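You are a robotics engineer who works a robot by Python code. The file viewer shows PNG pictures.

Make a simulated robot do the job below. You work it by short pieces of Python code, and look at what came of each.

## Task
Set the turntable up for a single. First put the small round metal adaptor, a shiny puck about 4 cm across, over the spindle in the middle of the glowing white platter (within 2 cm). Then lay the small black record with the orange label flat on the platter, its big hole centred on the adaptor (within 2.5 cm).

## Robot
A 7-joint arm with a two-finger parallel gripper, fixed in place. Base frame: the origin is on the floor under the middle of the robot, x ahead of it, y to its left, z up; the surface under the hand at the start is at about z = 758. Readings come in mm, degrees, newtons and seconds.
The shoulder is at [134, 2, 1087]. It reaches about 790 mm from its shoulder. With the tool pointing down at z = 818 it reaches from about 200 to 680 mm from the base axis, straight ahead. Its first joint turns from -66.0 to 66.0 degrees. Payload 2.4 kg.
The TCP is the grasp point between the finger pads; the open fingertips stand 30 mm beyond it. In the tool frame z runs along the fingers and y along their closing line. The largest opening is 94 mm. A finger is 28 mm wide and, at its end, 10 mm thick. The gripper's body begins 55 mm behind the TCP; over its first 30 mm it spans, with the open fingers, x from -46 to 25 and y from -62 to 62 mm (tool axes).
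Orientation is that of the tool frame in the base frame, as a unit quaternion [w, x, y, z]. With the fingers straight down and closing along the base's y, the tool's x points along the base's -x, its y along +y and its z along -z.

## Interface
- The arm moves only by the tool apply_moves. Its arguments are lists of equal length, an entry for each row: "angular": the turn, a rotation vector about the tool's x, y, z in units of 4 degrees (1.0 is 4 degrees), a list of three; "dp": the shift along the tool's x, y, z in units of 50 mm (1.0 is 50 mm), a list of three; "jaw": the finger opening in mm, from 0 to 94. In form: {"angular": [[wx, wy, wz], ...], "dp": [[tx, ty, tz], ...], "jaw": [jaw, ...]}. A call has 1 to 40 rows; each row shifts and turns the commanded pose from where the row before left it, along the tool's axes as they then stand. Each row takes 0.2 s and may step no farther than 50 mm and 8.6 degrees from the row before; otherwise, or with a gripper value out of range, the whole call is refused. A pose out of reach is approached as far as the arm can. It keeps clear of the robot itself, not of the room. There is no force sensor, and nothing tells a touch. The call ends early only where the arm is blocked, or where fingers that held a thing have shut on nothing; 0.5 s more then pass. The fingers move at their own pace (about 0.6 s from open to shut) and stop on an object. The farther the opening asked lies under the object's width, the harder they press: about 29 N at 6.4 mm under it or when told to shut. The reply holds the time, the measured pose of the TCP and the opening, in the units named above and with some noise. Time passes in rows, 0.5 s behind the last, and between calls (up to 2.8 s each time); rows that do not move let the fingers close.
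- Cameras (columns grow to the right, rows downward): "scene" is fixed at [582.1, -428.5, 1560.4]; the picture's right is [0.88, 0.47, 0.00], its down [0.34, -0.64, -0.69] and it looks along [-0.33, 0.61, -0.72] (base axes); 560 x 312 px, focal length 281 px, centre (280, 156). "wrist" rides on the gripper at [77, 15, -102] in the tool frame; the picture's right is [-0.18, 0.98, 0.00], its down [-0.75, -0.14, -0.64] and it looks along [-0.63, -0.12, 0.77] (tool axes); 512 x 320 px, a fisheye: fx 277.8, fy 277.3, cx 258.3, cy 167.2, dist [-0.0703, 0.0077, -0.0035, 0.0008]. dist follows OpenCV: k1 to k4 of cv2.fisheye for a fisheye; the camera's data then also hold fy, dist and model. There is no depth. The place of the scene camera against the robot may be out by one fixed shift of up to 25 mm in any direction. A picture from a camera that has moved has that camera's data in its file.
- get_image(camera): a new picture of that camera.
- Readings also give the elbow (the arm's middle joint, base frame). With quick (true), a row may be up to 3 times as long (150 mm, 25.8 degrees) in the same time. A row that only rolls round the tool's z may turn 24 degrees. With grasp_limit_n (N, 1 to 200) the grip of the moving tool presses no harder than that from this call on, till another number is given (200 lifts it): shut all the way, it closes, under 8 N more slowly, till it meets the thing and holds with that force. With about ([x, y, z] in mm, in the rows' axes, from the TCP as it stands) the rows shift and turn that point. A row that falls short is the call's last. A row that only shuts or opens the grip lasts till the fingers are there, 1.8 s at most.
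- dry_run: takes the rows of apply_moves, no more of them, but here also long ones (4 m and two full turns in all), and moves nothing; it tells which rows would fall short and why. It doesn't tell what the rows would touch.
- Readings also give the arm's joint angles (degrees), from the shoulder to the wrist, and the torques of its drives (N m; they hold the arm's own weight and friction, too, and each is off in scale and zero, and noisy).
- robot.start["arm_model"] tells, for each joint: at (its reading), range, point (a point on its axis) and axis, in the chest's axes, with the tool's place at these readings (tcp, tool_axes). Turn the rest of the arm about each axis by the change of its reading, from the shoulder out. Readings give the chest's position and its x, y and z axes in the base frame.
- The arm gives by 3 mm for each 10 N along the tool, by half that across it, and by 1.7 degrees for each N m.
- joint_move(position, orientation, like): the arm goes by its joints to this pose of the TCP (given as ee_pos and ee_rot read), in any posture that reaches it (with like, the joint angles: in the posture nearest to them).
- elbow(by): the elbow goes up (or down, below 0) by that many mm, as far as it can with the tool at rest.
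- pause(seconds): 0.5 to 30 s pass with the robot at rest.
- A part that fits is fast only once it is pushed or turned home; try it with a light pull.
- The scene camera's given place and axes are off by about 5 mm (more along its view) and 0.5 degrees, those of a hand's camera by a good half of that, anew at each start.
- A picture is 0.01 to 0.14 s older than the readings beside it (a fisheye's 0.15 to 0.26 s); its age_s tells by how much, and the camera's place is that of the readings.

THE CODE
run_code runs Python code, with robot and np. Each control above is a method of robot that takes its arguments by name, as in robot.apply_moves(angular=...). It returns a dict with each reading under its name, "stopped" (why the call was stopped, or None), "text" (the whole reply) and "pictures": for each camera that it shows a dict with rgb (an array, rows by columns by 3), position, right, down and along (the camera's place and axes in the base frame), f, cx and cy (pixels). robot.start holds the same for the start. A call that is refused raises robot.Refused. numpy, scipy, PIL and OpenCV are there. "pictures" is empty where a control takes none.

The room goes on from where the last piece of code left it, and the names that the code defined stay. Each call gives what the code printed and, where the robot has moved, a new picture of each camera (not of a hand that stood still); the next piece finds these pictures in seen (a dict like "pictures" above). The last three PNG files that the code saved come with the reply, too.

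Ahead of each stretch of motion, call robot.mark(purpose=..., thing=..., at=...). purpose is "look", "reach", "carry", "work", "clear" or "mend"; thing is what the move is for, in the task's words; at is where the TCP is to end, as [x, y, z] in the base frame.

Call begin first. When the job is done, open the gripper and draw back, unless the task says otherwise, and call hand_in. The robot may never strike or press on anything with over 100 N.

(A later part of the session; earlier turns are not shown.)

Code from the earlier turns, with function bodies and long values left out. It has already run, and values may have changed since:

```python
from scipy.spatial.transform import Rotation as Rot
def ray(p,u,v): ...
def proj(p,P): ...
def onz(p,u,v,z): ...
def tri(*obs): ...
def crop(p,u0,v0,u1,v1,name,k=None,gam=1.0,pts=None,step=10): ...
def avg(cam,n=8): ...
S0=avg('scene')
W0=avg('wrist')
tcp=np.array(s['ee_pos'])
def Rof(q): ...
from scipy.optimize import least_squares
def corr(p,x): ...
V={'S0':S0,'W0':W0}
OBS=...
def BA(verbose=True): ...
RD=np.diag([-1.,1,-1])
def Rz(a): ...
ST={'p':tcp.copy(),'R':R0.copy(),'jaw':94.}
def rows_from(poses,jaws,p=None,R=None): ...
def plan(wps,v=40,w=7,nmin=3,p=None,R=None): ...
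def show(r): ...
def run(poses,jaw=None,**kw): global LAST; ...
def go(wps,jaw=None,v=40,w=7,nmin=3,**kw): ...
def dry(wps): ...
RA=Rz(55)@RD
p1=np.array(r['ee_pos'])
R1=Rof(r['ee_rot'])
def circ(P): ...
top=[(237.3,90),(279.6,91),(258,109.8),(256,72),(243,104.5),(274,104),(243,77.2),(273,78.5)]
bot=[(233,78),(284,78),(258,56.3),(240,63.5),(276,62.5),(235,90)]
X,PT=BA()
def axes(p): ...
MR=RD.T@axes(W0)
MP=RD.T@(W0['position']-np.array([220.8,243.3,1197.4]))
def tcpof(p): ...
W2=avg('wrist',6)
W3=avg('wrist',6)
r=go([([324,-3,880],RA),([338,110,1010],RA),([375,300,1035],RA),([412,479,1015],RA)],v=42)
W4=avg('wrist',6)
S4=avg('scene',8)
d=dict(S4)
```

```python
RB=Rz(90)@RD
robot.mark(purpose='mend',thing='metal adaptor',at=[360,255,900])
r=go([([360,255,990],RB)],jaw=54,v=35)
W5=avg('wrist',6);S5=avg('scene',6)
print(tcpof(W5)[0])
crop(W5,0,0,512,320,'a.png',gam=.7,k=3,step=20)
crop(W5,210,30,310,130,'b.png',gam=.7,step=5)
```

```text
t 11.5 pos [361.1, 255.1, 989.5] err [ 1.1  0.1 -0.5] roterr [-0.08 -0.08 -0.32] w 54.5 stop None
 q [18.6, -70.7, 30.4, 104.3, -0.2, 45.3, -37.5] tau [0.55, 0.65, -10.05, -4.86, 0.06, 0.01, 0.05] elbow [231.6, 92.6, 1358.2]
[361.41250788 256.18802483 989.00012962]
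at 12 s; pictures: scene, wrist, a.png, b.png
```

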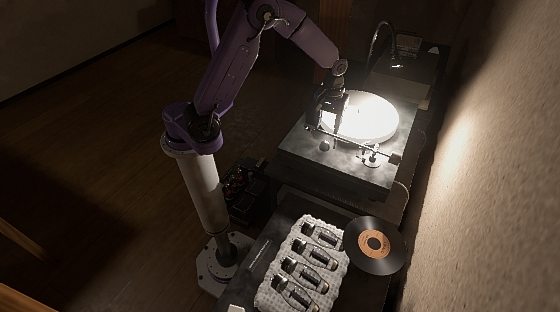

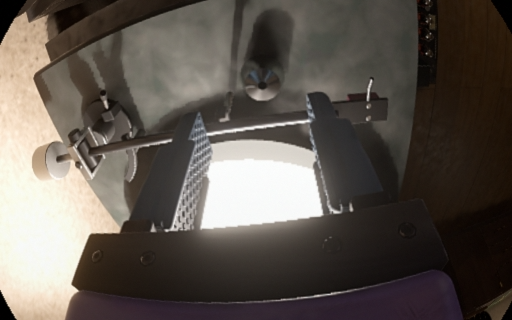

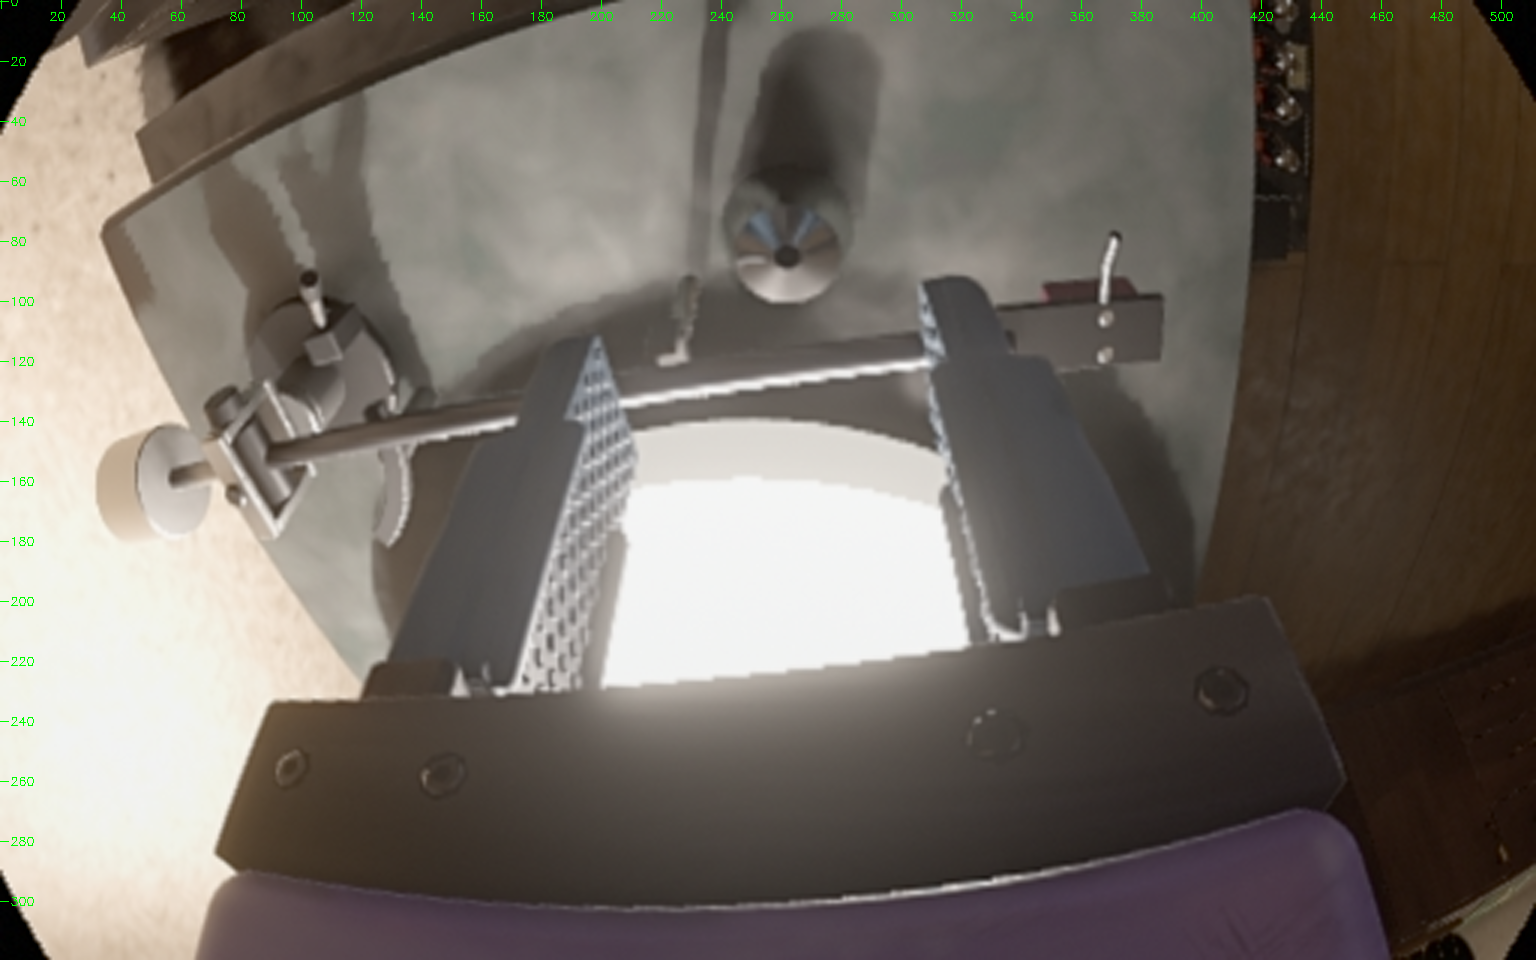

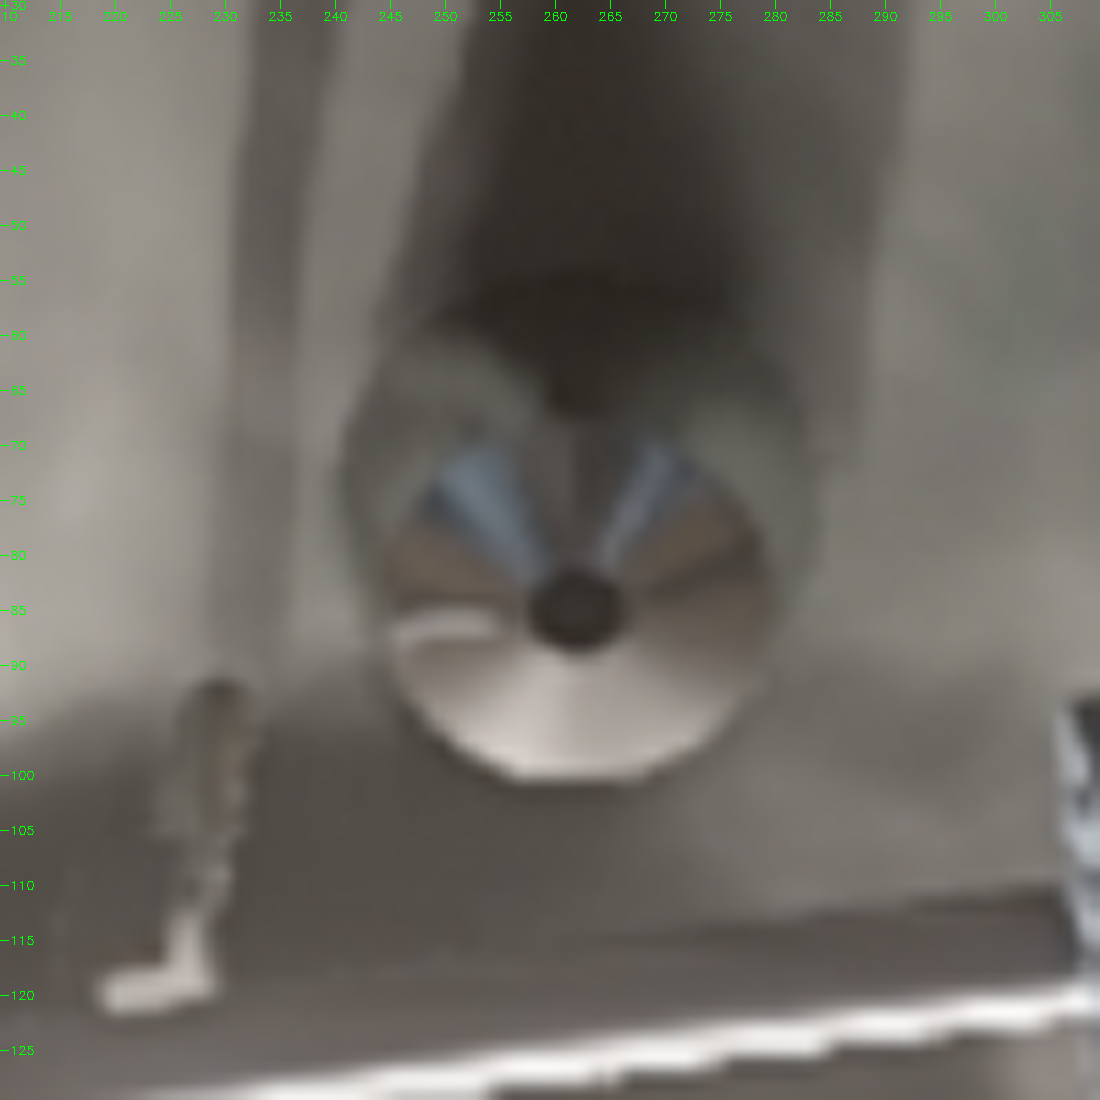

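```python
print(r['width'])
def tray(p,u,v):
    o,d=ray(p,u,v);return MR@axes(p).T@d
FT=[(94.1,(164.3,118.3),(344.3,89.3)),(61.9,(191.5,112.3),(313.5,91.8)),(55.8,(197.5,111.3),(308,92.8)),(35.5,(216,107),(288.3,95)),(None,(236.8,104.3),(264.7,99))]
for w,a,b in FT:
    da=tray(W0,*a);db=tray(W0,*b);da/=da[2];db/=db[2]
    print(w,da.round(4),db.round(4),'gap@z30',((db-da)*131.6).round(1),(MP+da*131.6).round(1),(MP+db*131.6).round(1))
for a in[(180,157),(345.3,133.5),(211.5,150)]:
    da=tray(W0,*a);print((MP+da/da[2]*131.6).round(1))
crop(W5,170,80,230,190,'a.png',gam=.6,step=5)
crop(W5,295,65,395,135,'b.png',gam=.6,step=5)
crop(S5,305,90,360,155,'c.png',gam=.6,step=5,pts=proj(corr(S5,X),[np.array([361.2,255.5,989.3])+RB@[x,y,30] for x in(-14,14) for y in(-37,-27,27,37)]))
```

```text
54.5
94.1 [-0.4769 -0.5031  1.    ] [-0.4841  0.2619  1.    ] gap@z30 [ -0.9 100.7   0. ] [ 14.4 -51.4  30. ] [13.5 49.3 30. ]
61.9 [-0.4777 -0.3737  1.    ] [-0.4793  0.1328  1.    ] gap@z30 [-0.2 66.7  0. ] [ 14.3 -34.4  30. ] [14.1 32.3 30. ]
55.8 [-0.4789 -0.347   1.    ] [-0.4806  0.1101  1.    ] gap@z30 [-0.2 60.2  0. ] [ 14.2 -30.9  30. ] [14.  29.3 30. ]
35.5 [-0.4766 -0.2654  1.    ] [-0.4783  0.0306  1.    ] gap@z30 [-0.2 38.9  0. ] [ 14.5 -20.1  30. ] [14.3 18.8 30. ]
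None [-0.4822 -0.1792  1.    ] [-0.4799 -0.0648  1.    ] gap@z30 [ 0.3 15.1  0. ] [13.7 -8.8 30. ] [14.   6.3 30. ]
[-14.  -51.8  30. ]
[-15.3  49.2  30. ]
[-12.8 -30.6  30. ]
at 12 s; pictures: a.png, b.png, c.png
```

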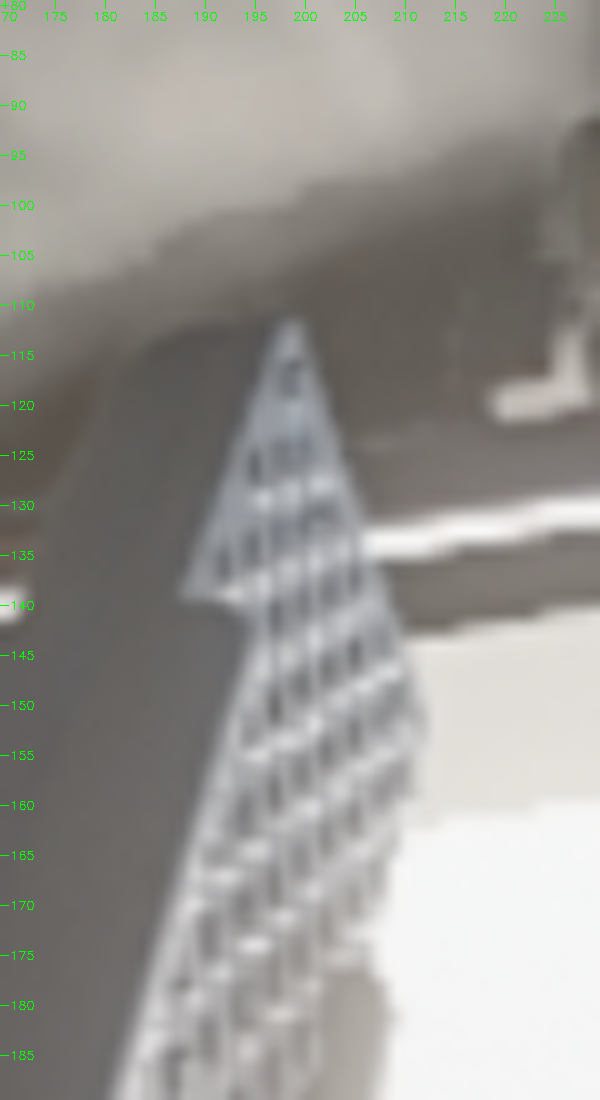

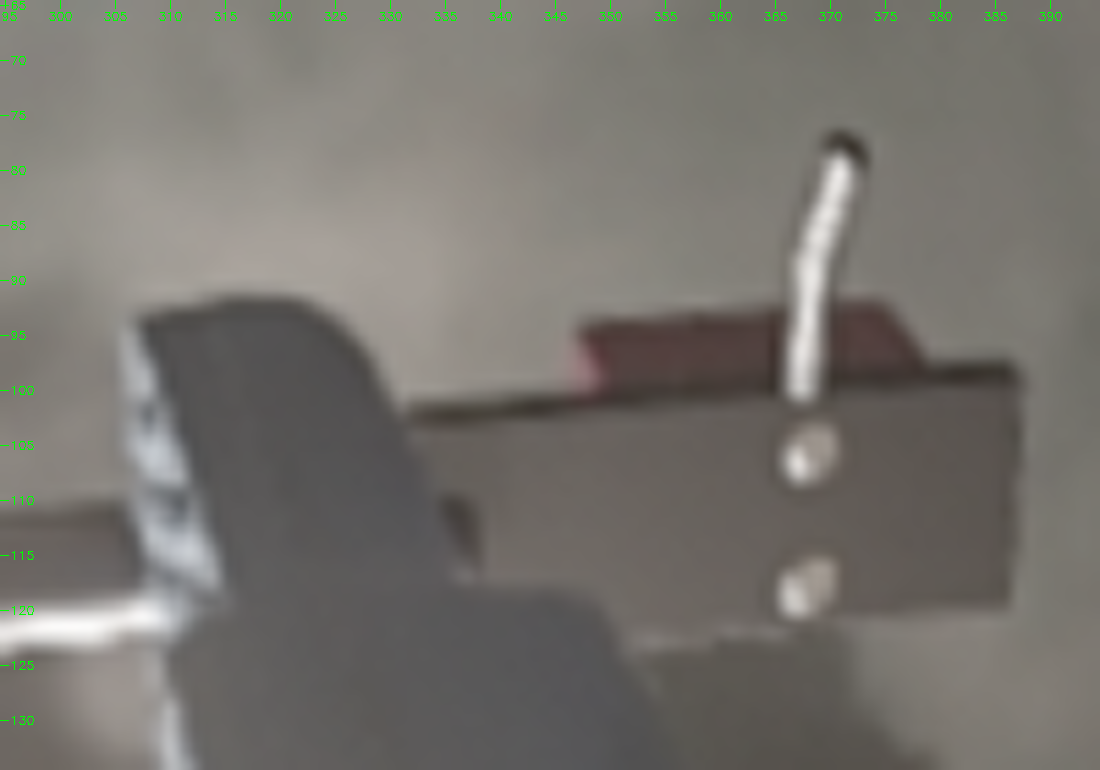

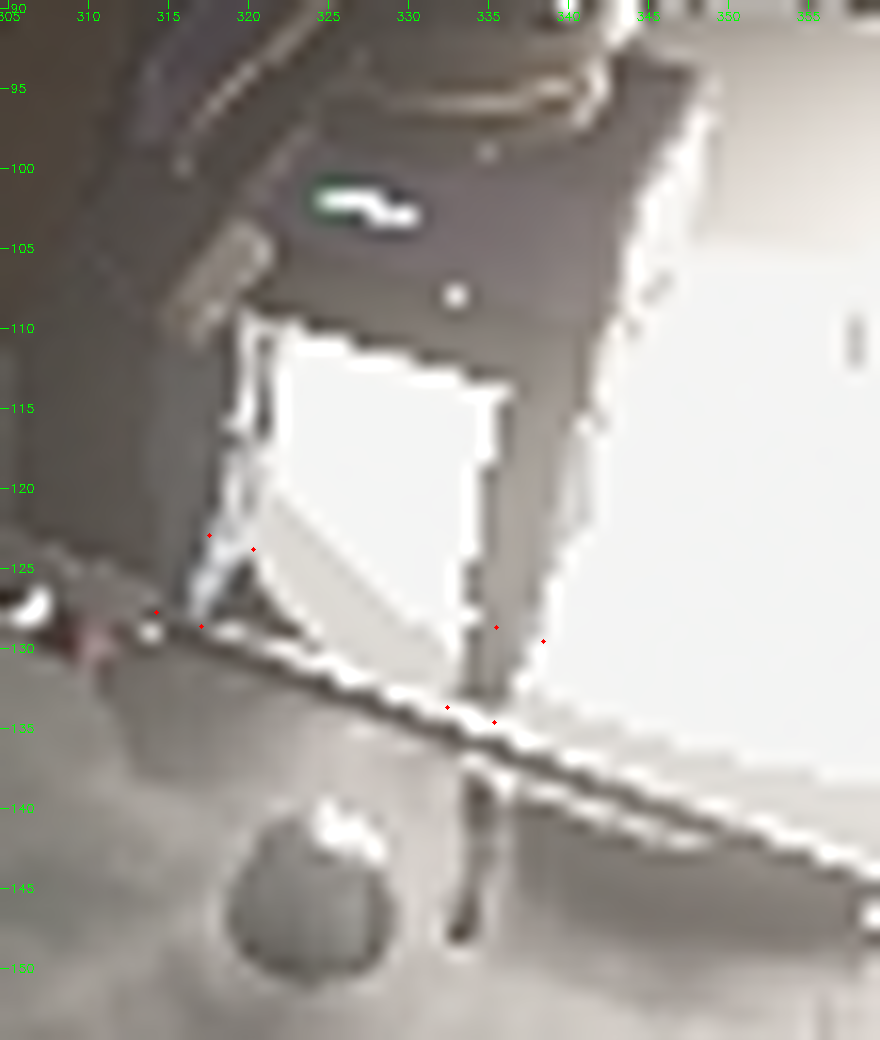

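```python
V.update(W2=W2,W4=W4,W5=W5,S5=S5)
p5=np.array([361.2,255.5,989.3])
KN=[('S0',tcp+[14,-57,-30],282.4,71.6,.8),('S0',tcp+[-14,-57,-30],273.5,69.5,.8),('S0',tcp+[14,47.7,-30],298.3,55.7,.8),('S0',tcp+[-14,47.7,-30],290,53.7,.8),
('S1',p1+R1@[-14,-41,30],289.5,213.3,1),('S1',p1+R1@[14,-41,30],280.5,216.7,1),('S5',p5+RB@[14,-28,30],333,133.5,.8),('S5',p5+RB@[14,28,30],316.5,128.3,.8)]
t0,Rt0=tcpof(W0)
KT=[]
for w,a,b in FT[:4]:
    KT+=[(t0+Rt0@[13.7,-w/2-.7,30],*a),(t0+Rt0@[13.7,w/2+.7,30],*b)]
OBS['puck'].append(('W2',255.8,146.8))
OBS['br1'].append(('W2',110.5,59.5));OBS['br2'].append(('W2',136,24.5))
OBS['pl2']+=[('W5',33,77),('W4',50.5,104)]
OBS['sp'].append(('W4',315.3,148.7))
OBS['sc1']=[('W5',368,105.7),('W0',287.5,72.8)];OBS['sc2']=[('W5',367.8,118),('W0',294.5,71.7)]
OBS['lift']=[('W5',371,78.5),('W0',271.3,77)]
OBS['cue']=[('W5',102.5,92),('W0',277,171),('W4',83.7,55.5)]
OBS['knob']=[('W4',435.5,53),('W0',405,22.5)]
OBS['puck2']=[('W5',261.9,85),('S5',324.4,143)]
OBS['rest']=[('W5',229.3,94.5),('S5',333.3,147.7)]
def BA(verbose=True):
    global VC
    names=list(OBS);wv=[k for k in V if k[0]=='W'];n0=12+3*len(names)
    x0=np.concatenate([np.zeros(12)]+[tri(*[(V[v],a,b) for v,a,b in OBS[n]])[0] for n in names]+[np.zeros(6*len(wv))])
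    def cams(x):
        C={k:corr(p,x) for k,p in V.items()}
        for j,k in enumerate(wv): C[k]=corr(C[k],np.r_[np.zeros(6),x[n0+6*j:n0+6*j+6]])
        return C
    def f(x):
        C=cams(x)
        r=list(x[:12]/np.array([15,15,15,.5,.5,.5,3,3,6,.3,.3,.3]))
        for i,n in enumerate(names):
            for v,a,b in OBS[n]: r+=list((proj(C[v],x[12+3*i:15+3*i])[0]-[a,b])/.5)
        for v,P,a,b,sg in KN: r+=list((proj(C[v],P)[0]-[a,b])/sg)
        c0=corr(W0,x)
        for P,a,b in KT: r+=list((proj(c0,P)[0]-[a,b])/.8)
        r+=list(x[n0:]/np.tile([.8,.8,.8,.12,.12,.12],len(wv)))
        return np.array(r)
    o=least_squares(f,x0);sd=np.sqrt(np.diag(np.linalg.inv(o.jac.T@o.jac)))
    P={n:o.x[12+3*i:15+3*i] for i,n in enumerate(names)};VC=cams(o.x)
    if verbose:
        print('cal',o.x[:12].round(2),sd[:12].round(2));print('res',o.fun[12:].round(1))
        for i,n in enumerate(names):print(n,P[n].round(1),sd[12+3*i:15+3*i].round(1))
    return o.x[:12],P
X,PT=BA()
c=VC['W1']
print(circ([onz(c,*a,PT['puck'][2]) for a in top]))
for z in(758,762,766):print(z,circ([onz(c,*a,z) for a in bot]))
c=VC['W5']
for z in (908,914):print('arm',[onz(c,*a,z).round(1) for a in[(270,113.5),(305,110),(270,126),(160,133)]])
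```

```text
cal [-14.38  -4.51  -3.55  -0.01  -0.53   0.33   0.79  -1.86   6.97  -0.16   0.07  -0.28] [4.39 5.5  2.59 0.34 0.28 0.15 0.45 0.43 0.6  0.16 0.17 0.13]
res [ 0.4 -0.2  0.2  0.2  0.3 -0.4 -0.2  0.1 -0.3  0.1  0.2  0.2 -1.   0.5 -0.1 -0.2 -0.1  0.5 -0.3 -0.1  0.   0.1 -0.  -0.  -0.6  0.9  1.9  0.4 -0.3  0.1 -0.5
 -0.8  0.7 -0.1 -0.3 -0.3 -1.1 -0.5 -0.   0.6  0.9 -0.1  0.1 -0.4 -0.   1.1  0.3 -0.1 -0.6  0.5  0.   0.1  0.4 -0.5 -0.2  0.   0.1 -0.1 -0.1 -0.   0.  -0.
  0.   0.   0.  -0.   0.   0.   0.1 -0.1  0.3  0.1 -0.1  0.4 -1.5 -0.2  0.4  0.2 -0.  -0.1  0.2  0.   0.1 -0.1  0.6 -0.1  0.1 -0.1  0.3 -0.1 -0.5 -0.3 -0.4
 -0.6  0.3 -0.4  0.2 -0.4 -0.2 -0.6  0.6 -0.3 -0.4  0.3  0.2  0.2  0.7 -0.2  0.  -0.8  0.5 -0.2  0.2  0.3 -0.2 -0.3 -0.3 -0.  -0.2  0.5 -0.7  0.5  0.1  0.3
 -0.1 -0.3  0.4 -0.6  0.9  0.3  0.2 -0.2  0.4 -0.1 -0.4 -0.4 -0.1  0.1 -0.2  0.2 -0.  -0.1  0.   0.1 -0.3  0.7 -0.   0.4 -0.4 -0.1 -0.1 -0.5]
puck [324.7  -2.9 790.6] [0.8 0.8 1.4]
rec [616.2   9.4 829.2] [1.7 1.5 2.1]
sp [410.7 477.4 893.4] [1.4 2.1 2.8]
pl1 [211.1 190.  863. ] [0.8 0.9 1.2]
pl2 [609.8 189.3 860.9] [1.6 1.1 1.6]
cab [299.9  99.4 763.2] [1.2 1.2 2.5]
br1 [348.1 -90.6 768.7] [1.1 0.8 1.8]
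br2 [324.4 -90.  764.8] [0.9 0.8 2. ]
tb3 [ 425.1 -149.   792.7] [3.2 2.2 3.6]
tb4 [ 424.8 -205.2  792.3] [4.1 4.2 4.7]
sc1 [288.4 273.2 925.7] [0.7 0.8 1.5]
sc2 [288.2 283.2 925.5] [0.7 0.8 1.5]
lift [288.8 250.  932.3] [0.7 0.7 1.5]
cue [478.6 230.1 910.5] [1.3 0.8 1.7]
knob [231.2 486.8 873.9] [1.2 1.8 2.7]
puck2 [359.9 265.9 884.9] [0.8 2.  4. ]
rest [390.6 277.5 865.8] [1.  2.  3.8]
(array([324.76,  -3.23]), np.float64(14.2), np.float64(0.25))
758 (array([328.26,   0.39]), np.float64(20.15), np.float64(0.18))
762 (array([327.08,  -0.76]), np.float64(19.75), np.float64(0.17))
766 (array([325.91,  -1.9 ]), np.float64(19.35), np.float64(0.17))
arm [array([356.6, 279.7, 908. ]), array([331. , 280.9, 908. ]), array([358.3, 290.3, 908. ]), array([444.7, 279.2, 908. ])]
arm [array([356.2, 276.4, 914. ]), array([331.5, 277.5, 914. ]), array([357.9, 286.6, 914. ]), array([441.3, 276. , 914. ])]
at 12 s; pictures: none, as the robot has not moved
```

```python
c=VC['W5']
for z in(860,863,866):
    print(z,'base',circ([onz(c,*a,z) for a in[(240.3,74),(283.8,76),(262,54.7),(245,61.5),(279.5,63),(281.8,84),(242.5,83)]]),'post',[onz(c,*a,z)[:2].round(1) for a in[(229.3,91.3),(225.5,95),(233,95)]])
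for z in(880,884,888):
    print(z,'top',circ([onz(c,*a,z) for a in[(244.3,83),(279.6,84),(262,100.7),(262,67.6),(250,96),(274.5,95.5),(250,72),(273.5,72)]]))
print('cradle',[onz(c,*a,922).round(1) for a in[(218.5,120),(229,119),(226,113)]])
for z in(918,922):print('tube',[onz(c,*a,z).round(1) for a in[(270,113.5),(305,110),(270,127),(335,101.5)]])
cw=corr(W0,X);CP=Rt0.T@(cw['position']-t0);CR=Rt0.T@axes(cw);print(CP)
CT=dict(cw);CT['position']=CP;CT['right'],CT['down'],CT['along']=CR.T
def onx(p,u,v,x):
    o,d=ray(p,u,v);return o+d*(x-o[0])/d[0]
def ony(p,u,v,y):
    o,d=ray(p,u,v);return o+d*(y-o[1])/d[1]
for a in[(307,93.5),(316,91.6),(322,92.5),(327,96),(331,103),(336,117),(349,120),(382,190),(310,122)]:print(a,onx(CT,*a,14).round(1))
for a in[(187.5,139),(198.5,111.3),(212.5,152),(207,175)]:print(a,ony(CT,*a,-27.9).round(1))
```

```text
860 base (array([359.77, 266.82]), np.float64(18.81), np.float64(0.24)) post [array([391. , 276.9]), array([395.2, 279.8]), array([388.6, 281.2])]
863 base (array([359.58, 265.69]), np.float64(18.56), np.float64(0.23)) post [array([390.4, 275.6]), array([394.6, 278.5]), array([388.1, 279.8])]
866 base (array([359.4 , 264.56]), np.float64(18.31), np.float64(0.23)) post [array([389.8, 274.4]), array([393.9, 277.2]), array([387.5, 278.5])]
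880 top (array([360.17, 267.48]), np.float64(14.27), np.float64(0.25))
884 top (array([359.89, 265.81]), np.float64(13.99), np.float64(0.24))
888 top (array([359.62, 264.15]), np.float64(13.72), np.float64(0.24))
cradle [array([391. , 270.4, 922. ]), array([383.7, 271.1, 922. ]), array([384.6, 266.1, 922. ])]
tube [array([356. , 274.2, 918. ]), array([331.8, 275.3, 918. ]), array([357.7, 285. , 918. ]), array([310.3, 271.5, 918. ])]
tube [array([355.7, 272. , 922. ]), array([332.2, 273.1, 922. ]), array([357.4, 282.5, 922. ]), array([311.2, 269.4, 922. ])]
[ 74.05162864  15.01173011 -95.06406119]
(307, 93.5) [14.  28.1 28.6]
(316, 91.6) [14.  32.8 29.5]
(322, 92.5) [14.  35.5 27.7]
(327, 96) [14.  37.1 23.2]
(331, 103) [14.  37.3 15.7]
(336, 117) [14.  36.6  2.9]
(349, 120) [14.  41.4 -0.6]
(382, 190) [ 14.   41.5 -41.2]
(310, 122) [14.  25.2  1.6]
(187.5, 139) [ 14.1 -27.9   3.4]
(198.5, 111.3) [ 13.6 -27.9  29.7]
(212.5, 152) [-13.6 -27.9  29.8]
(207, 175) [-12.9 -27.9   9.3]
at 12 s; pictures: none, as the robot has not moved
```

```python
def Ry(a): return Rot.from_euler('y',a,degrees=True).as_matrix()
def Rx(a): return Rot.from_euler('x',a,degrees=True).as_matrix()
def RT(yaw,tilt): return Rz(yaw)@Ry(-tilt)@RD
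def grid(a,b,s=2.): return np.stack(np.meshgrid(*[np.linspace(i,j,max(2,int((j-i)/s)+1)) for i,j in zip(a,b)]),-1).reshape(-1,3)
th=np.linspace(0,6.28,16)
obs={'tube':np.array([[x,278+5*np.cos(t),920+5*np.sin(t)] for x in range(300,460,2) for t in th]),'head':grid([275,269,910],[312,287,927]),
'post':np.array([[391.3+3.5*np.cos(t),279.1+3.5*np.sin(t),z] for z in range(863,915,2) for t in th]),'cradle':grid([383,268,908],[392,286,925]),'lift':grid([287,248,925],[290,270,934])}
def clear(P,R,w):
    B=[([-14,w/2,0],[14,w/2+10,30]),([-15,w/2-2,-55],[15,w/2+15,2])];B+=[([a[0],-b[1],a[2]],[b[0],-a[1],b[2]]) for a,b in B];B+=[([-46,-62,-110],[25,62,-55])]
    out={}
    for k,O in obs.items():
        Q=(O-P)@R;out[k]=round(min(np.linalg.norm(np.maximum(0,np.maximum(np.array(a)-Q,Q-np.array(b))),axis=1).min() for a,b in B),1)
    return {k:float(v) for k,v in out.items()}
PK=np.array([359.7,265.7,863.])
def gp(yaw,tilt,off,cl=1.5):
    R=RT(yaw,tilt);h=(14+off)*np.sin(np.radians(tilt))+cl
    return PK+[0,0,h]-R@[-off,0,30],R,h
for yaw in(85,80,75):
  for tilt in(12,16,20):
    for off in(3,5):
        P,R,h=gp(yaw,tilt,off);print(yaw,tilt,off,round(h,1),clear(P,R,45))
crop(W4,160,0,450,215,'a.png',gam=3,step=20)
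crop(W4,305,138,327,162,'b.png',gam=3,step=2)
```

```text
85 12 3 5.0 {'tube': 2.7, 'head': 10.3, 'post': 1.9, 'cradle': 0.5, 'lift': 16.6}
85 12 5 5.5 {'tube': 4.6, 'head': 10.3, 'post': 3.9, 'cradle': 2.5, 'lift': 17.0}
85 16 3 6.2 {'tube': 5.7, 'head': 10.3, 'post': 2.2, 'cradle': 2.9, 'lift': 17.2}
85 16 5 6.7 {'tube': 7.5, 'head': 10.3, 'post': 4.0, 'cradle': 4.7, 'lift': 17.7}
85 20 3 7.3 {'tube': 8.5, 'head': 10.3, 'post': 2.4, 'cradle': 5.0, 'lift': 18.0}
85 20 5 8.0 {'tube': 10.3, 'head': 10.6, 'post': 4.2, 'cradle': 6.7, 'lift': 18.6}
80 12 3 5.0 {'tube': 0.0, 'head': 10.0, 'post': 4.5, 'cradle': 2.5, 'lift': 14.8}
80 12 5 5.5 {'tube': 1.5, 'head': 10.0, 'post': 6.4, 'cradle': 4.4, 'lift': 15.2}
80 16 3 6.2 {'tube': 2.6, 'head': 10.0, 'post': 4.7, 'cradle': 4.8, 'lift': 15.0}
80 16 5 6.7 {'tube': 4.4, 'head': 10.0, 'post': 6.6, 'cradle': 6.6, 'lift': 15.5}
80 20 3 7.3 {'tube': 5.4, 'head': 10.0, 'post': 4.9, 'cradle': 6.8, 'lift': 15.5}
80 20 5 8.0 {'tube': 7.2, 'head': 10.0, 'post': 6.8, 'cradle': 8.6, 'lift': 16.1}
75 12 3 5.0 {'tube': 0.0, 'head': 9.4, 'post': 6.9, 'cradle': 4.4, 'lift': 13.2}
75 12 5 5.5 {'tube': 0.0, 'head': 9.4, 'post': 8.9, 'cradle': 6.3, 'lift': 13.6}
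75 16 3 6.2 {'tube': 0.0, 'head': 9.4, 'post': 7.1, 'cradle': 6.6, 'lift': 13.0}
75 16 5 6.7 {'tube': 1.4, 'head': 9.4, 'post': 9.0, 'cradle': 8.5, 'lift': 13.6}
75 20 3 7.3 {'tube': 2.3, 'head': 9.4, 'post': 7.4, 'cradle': 8.6, 'lift': 13.2}
75 20 5 8.0 {'tube': 4.0, 'head': 9.4, 'post': 9.3, 'cradle': 10.4, 'lift': 13.8}
at 12 s; pictures: a.png, b.png
```

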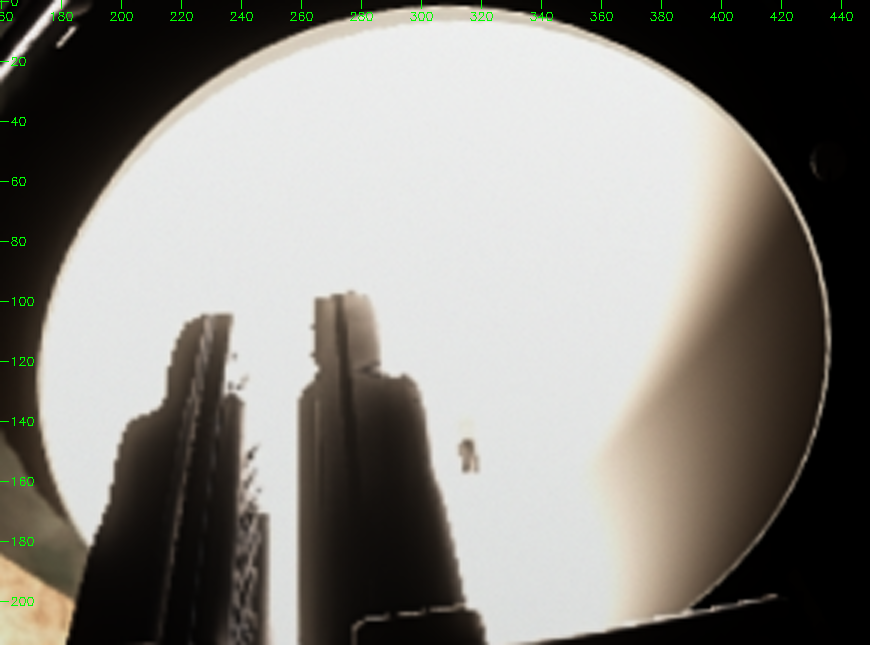

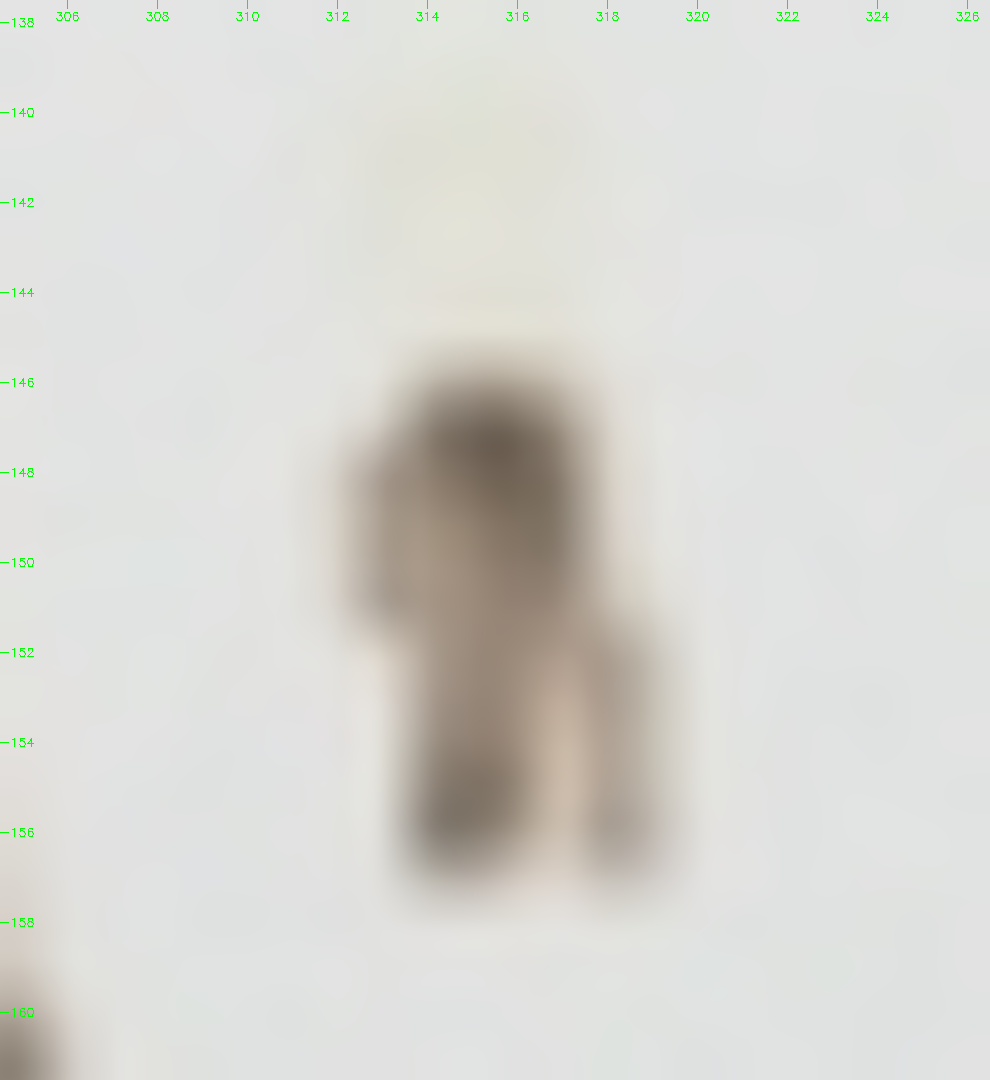

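```python
PG,RG,h=gp(83,17,4);print(PG,h,clear(PG,RG,46))
ST['p']=np.array([361.,255.4,989.4])
Pa=PG-RG[:,2]*16
poses=plan([(PG-RG[:,2]*65+[0,-3,0],RT(85,13)),(Pa,RG)],v=22,w=5)
print([min(clear(a,b,48).values()) for a,b in poses])
robot.mark(purpose='mend',thing='metal adaptor',at=PG.round().tolist())
r=run(poses,jaw=46)
W6=avg('wrist',6)
print(tcpof(W6)[0],Pa)
crop(W6,180,60,340,200,'b.png',gam=.7,step=5)
```

```text
[358.16488864 253.19752127 897.28234655] 6.762690685009262 {'tube': 6.0, 'head': 9.7, 'post': 4.1, 'cradle': 5.1, 'lift': 16.7}
[33.2, 30.8, 26.7, 21.2, 16.9, 11.0, 8.0, 5.9]
t 13.6 pos [357.4, 246.5, 912.4] err [-0.2 -2.1 -0.2] roterr [-0.21  0.08 -0.04] w 46.3 stop None
 q [33.2, -81.4, 39.6, 112.7, 34.9, 16.7, -67.2] tau [-0.42, 0.55, -11.16, -3.88, -0.01, -0.01, 0.09] elbow [250.1, 80.3, 1328.0]
[356.36078741 247.42338978 913.01814497] [357.59479028 248.5544427  912.58322264]
at 14 s; pictures: scene, wrist, b.png
```

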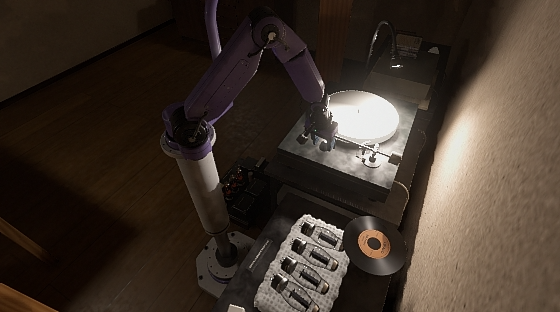

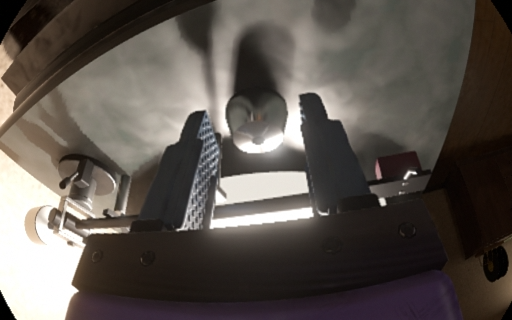

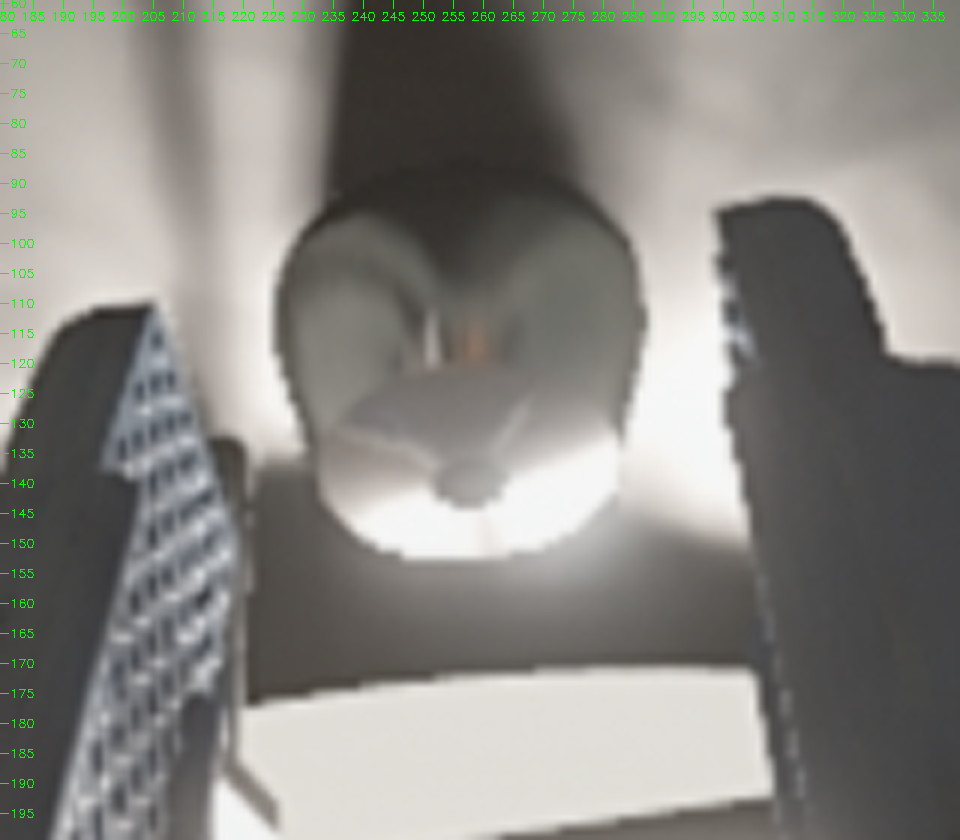

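```python
V['W6']=W6;OBS['puck2'].append(('W6',257.5,140))
crop(W6,0,100,140,260,'a.png',gam=.7)
crop(W6,360,130,450,210,'b.png',gam=.7,step=5)
X,PT=BA(False);print(X.round(2),PT['puck2'],PT['pl1'],PT['pl2'],PT['sp'])
c=VC['W6'];print('tcp',c['position']-axes(c)@CR.T@CP)
for z in(860,863,866):
    print(z,'base',circ([onz(c,*a,z) for a in[(225.3,112),(287.3,112),(257,86.3),(234,94.3),(281,95),(228,102),(285.5,103)]]))
for z in(878,882,886):
    print(z,'top',circ([onz(c,*a,z) for a in[(232.3,138),(283.2,135),(257,152.8),(257,120.5),(240,149),(275,148),(238,126.5)]]))
```

```text
[-14.17  -3.88  -3.49   0.04  -0.54   0.32   0.79  -1.87   6.96  -0.17   0.07  -0.28] [359.75081238 264.73664039 887.67227975] [211.13630498 190.0391213  863.05257503] [609.65958168 189.35807495 861.12115715] [410.57614626 477.20227777 893.84611885]
tcp [356.38551051 247.22975933 912.80476765]
860 base (array([360.49, 269.35]), np.float64(19.21), np.float64(0.35))
863 base (array([359.73, 266.47]), np.float64(18.73), np.float64(0.34))
866 base (array([358.97, 263.58]), np.float64(18.26), np.float64(0.33))
878 top (array([362.08, 274.3 ]), np.float64(15.16), np.float64(0.12))
882 top (array([360.83, 269.6 ]), np.float64(14.58), np.float64(0.11))
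886 top (array([359.57, 264.9 ]), np.float64(14.0), np.float64(0.11))
at 14 s; pictures: a.png, b.png
```

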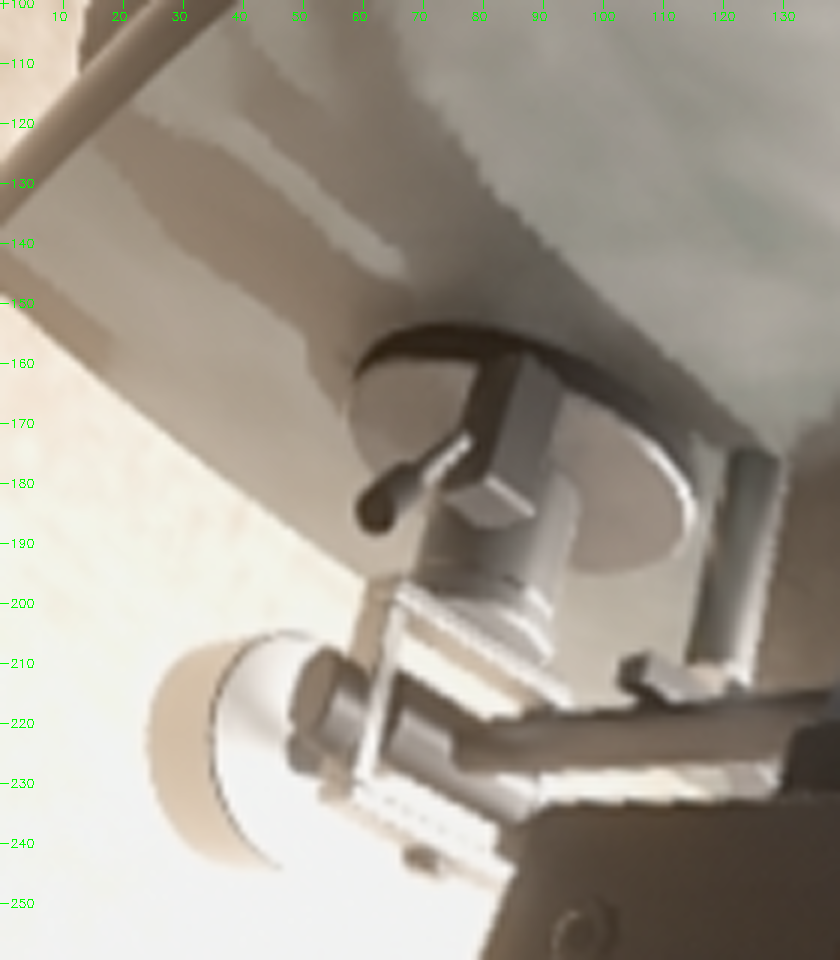

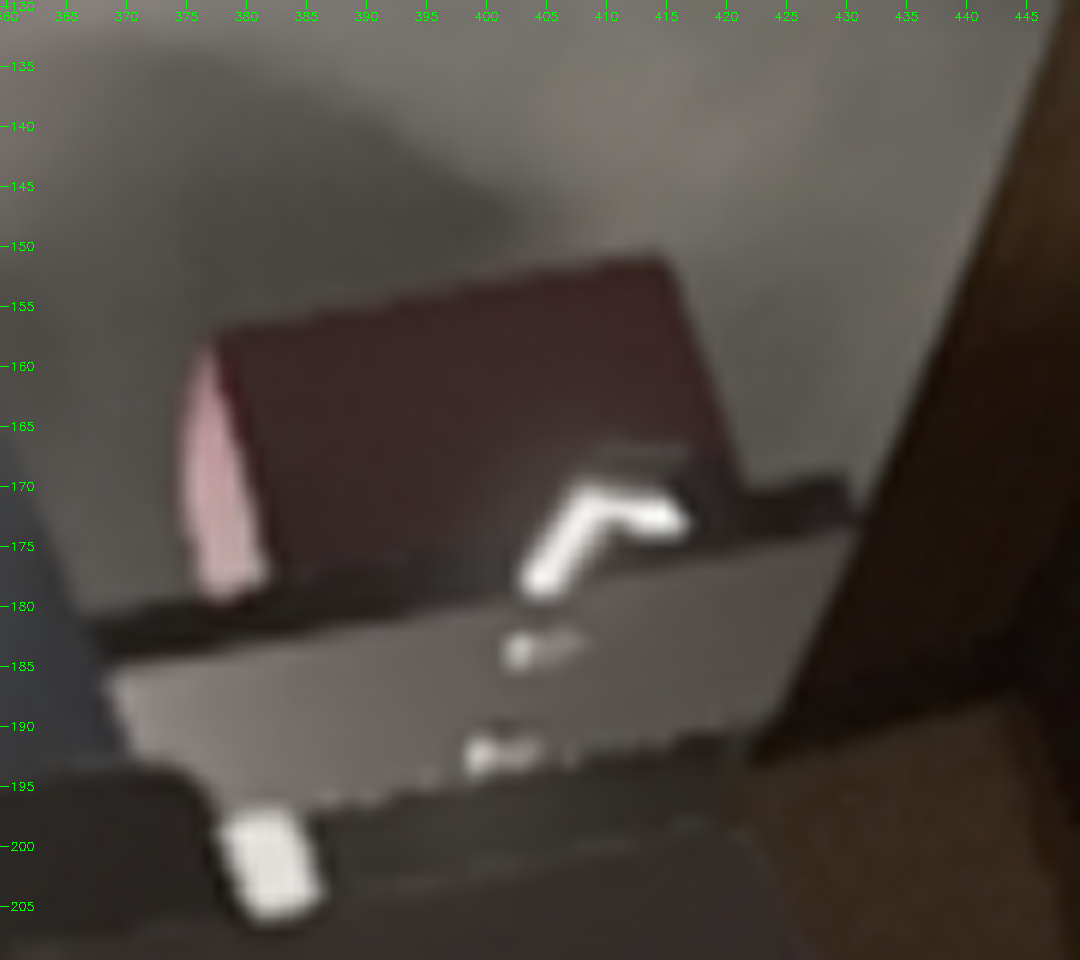

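```python
OBS['sc1'].append(('W6',405,183.3));OBS['sc2'].append(('W6',401.3,192));OBS['cue'].append(('W6',62.5,185))
ST['p']=np.array([356.7,247.2,912.7])
PG=np.array([358.1,252.7,898.3])
r=go([(PG,RG)],v=20)
r=run([(PG,RG)],jaw=0,grasp_limit_n=5)
Wa=robot.get_image(camera='wrist')['pictures']['wrist']
r=go([(PG+[0,-35,4],RG)],v=25)
Wb=robot.get_image(camera='wrist')['pictures']['wrist']
crop(Wa,200,80,320,190,'a.png',gam=.7,step=5)
crop(Wb,200,80,320,190,'b.png',gam=.7,step=5)
```

```text
t 14.4 pos [357.1, 252.7, 897.2] err [-1.   0.  -1.1] roterr [-0.37  0.11 -0.2 ] w 46.3 stop None
 q [33.7, -82.4, 42.7, 110.8, 37.2, 15.5, -69.1] tau [0.66, -0.28, -11.48, -3.62, 0.16, -0.11, 0.04] elbow [255.8, 89.8, 1316.7]
t 15.8 pos [357.2, 252.8, 897.5] err [-0.9  0.1 -0.8] roterr [-0.21 -0.05 -0.23] w 35.4 stop None
 q [33.8, -82.5, 42.7, 110.8, 37.2, 15.5, -69.1] tau [0.25, -0.03, -11.1, -3.69, 0.12, -0.09, 0.04] elbow [256.9, 90.4, 1315.0]
t 17.0 pos [356.3, 218.8, 901.6] err [-1.8  1.1 -0.7] roterr [-0.21 -0.05 -0.23] w 35.4 stop None
 q [40.7, -85.8, 41.0, 113.4, 40.3, 15.8, -75.7] tau [-0.6, 0.61, -11.22, -3.22, 0.0, -0.03, 0.09] elbow [251.0, 62.6, 1322.6]
at 17 s; pictures: scene, wrist, a.png, b.png
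```

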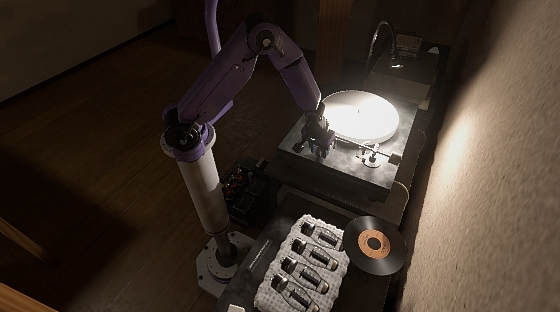

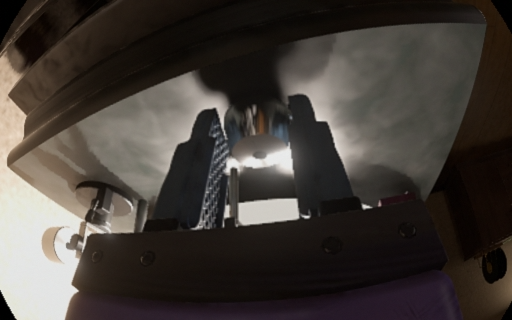

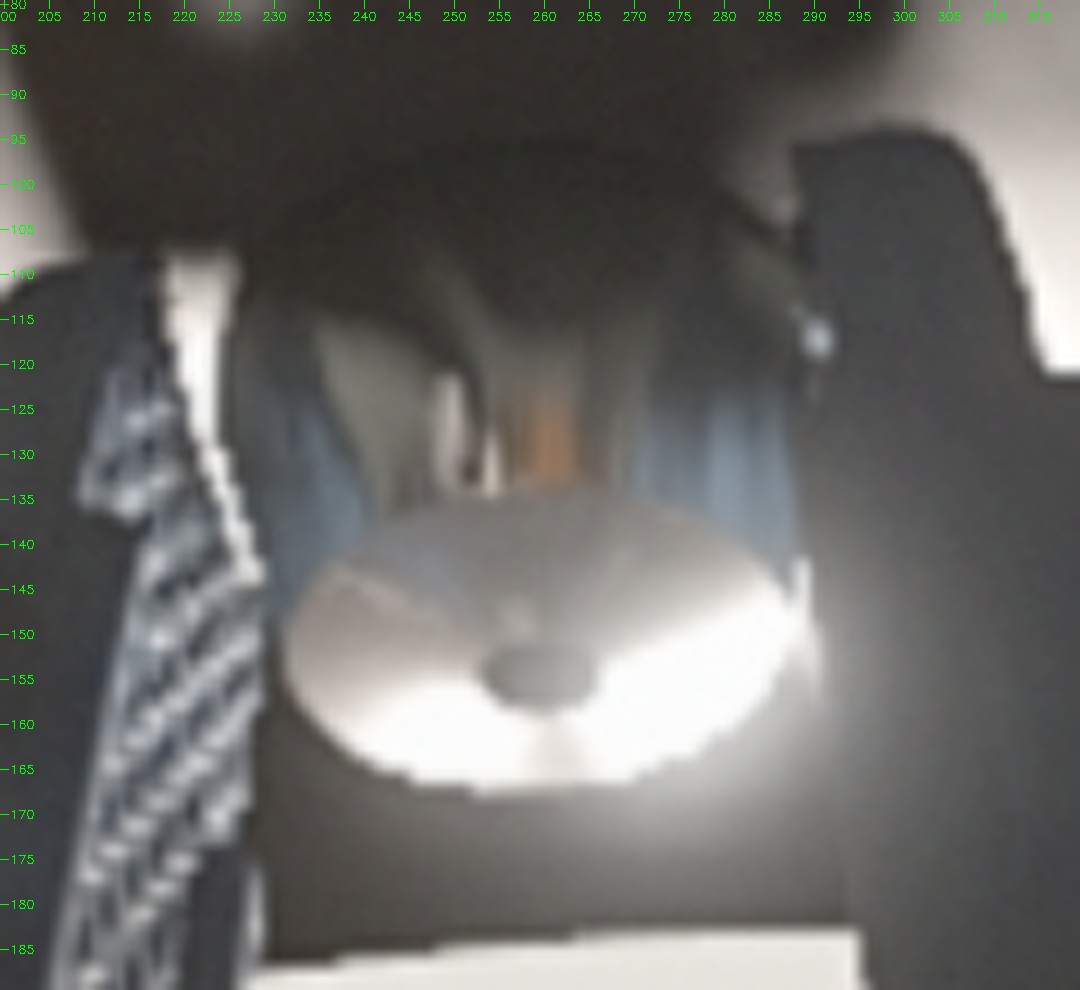

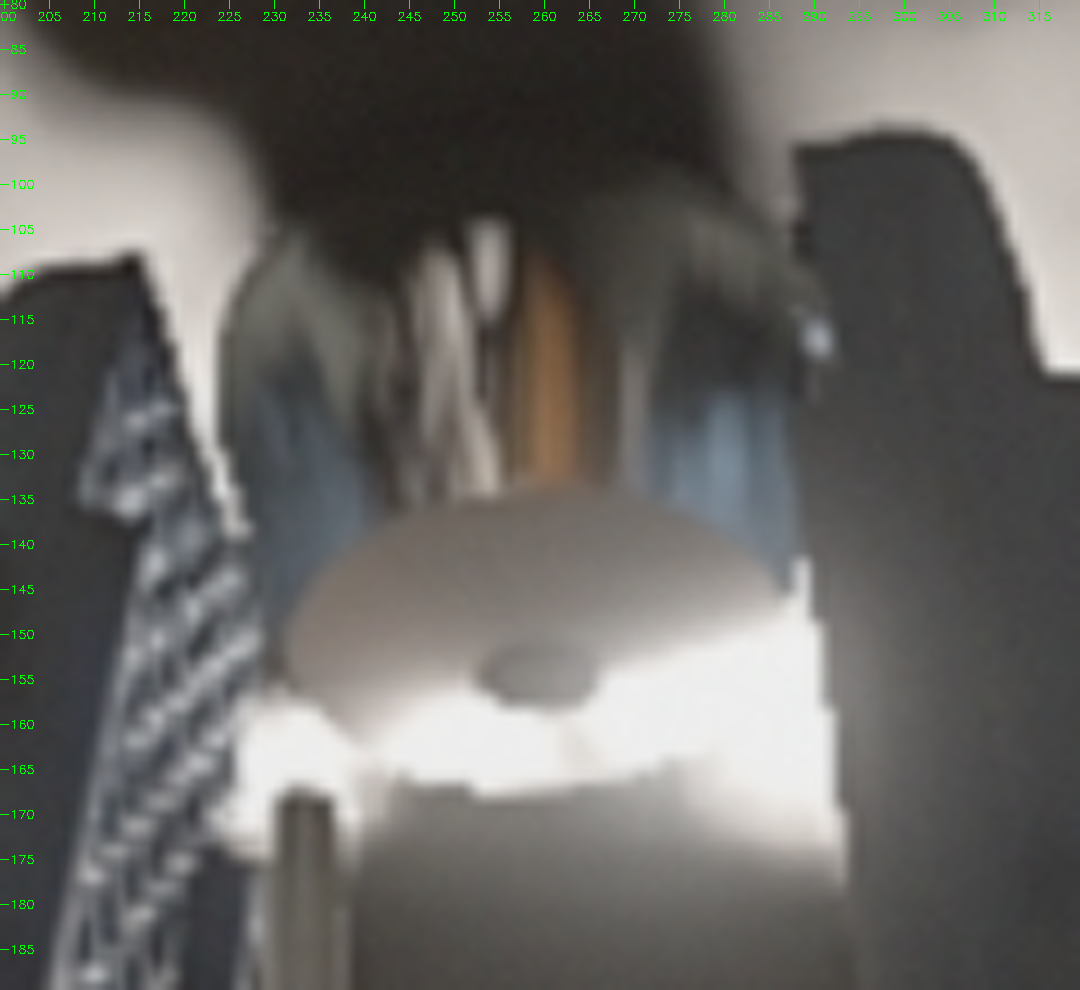

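```python
r=robot.pause(seconds=3);show(r)
Wc=avg('wrist',6)
crop(Wc,200,80,320,190,'b.png',gam=.6,step=5)
```

```text
t 20.0 pos [356.4, 218.9, 901.5] err [-1.7  1.2 -0.8] roterr [-0.21 -0.05 -0.23] w 35.4 stop None
 q [40.6, -85.7, 41.0, 113.4, 40.3, 15.8, -75.6] tau [0.15, -0.01, -11.01, -3.52, 0.11, -0.06, 0.07] elbow [252.0, 60.9, 1321.4]
at 20 s; pictures: scene, wrist, b.png
```

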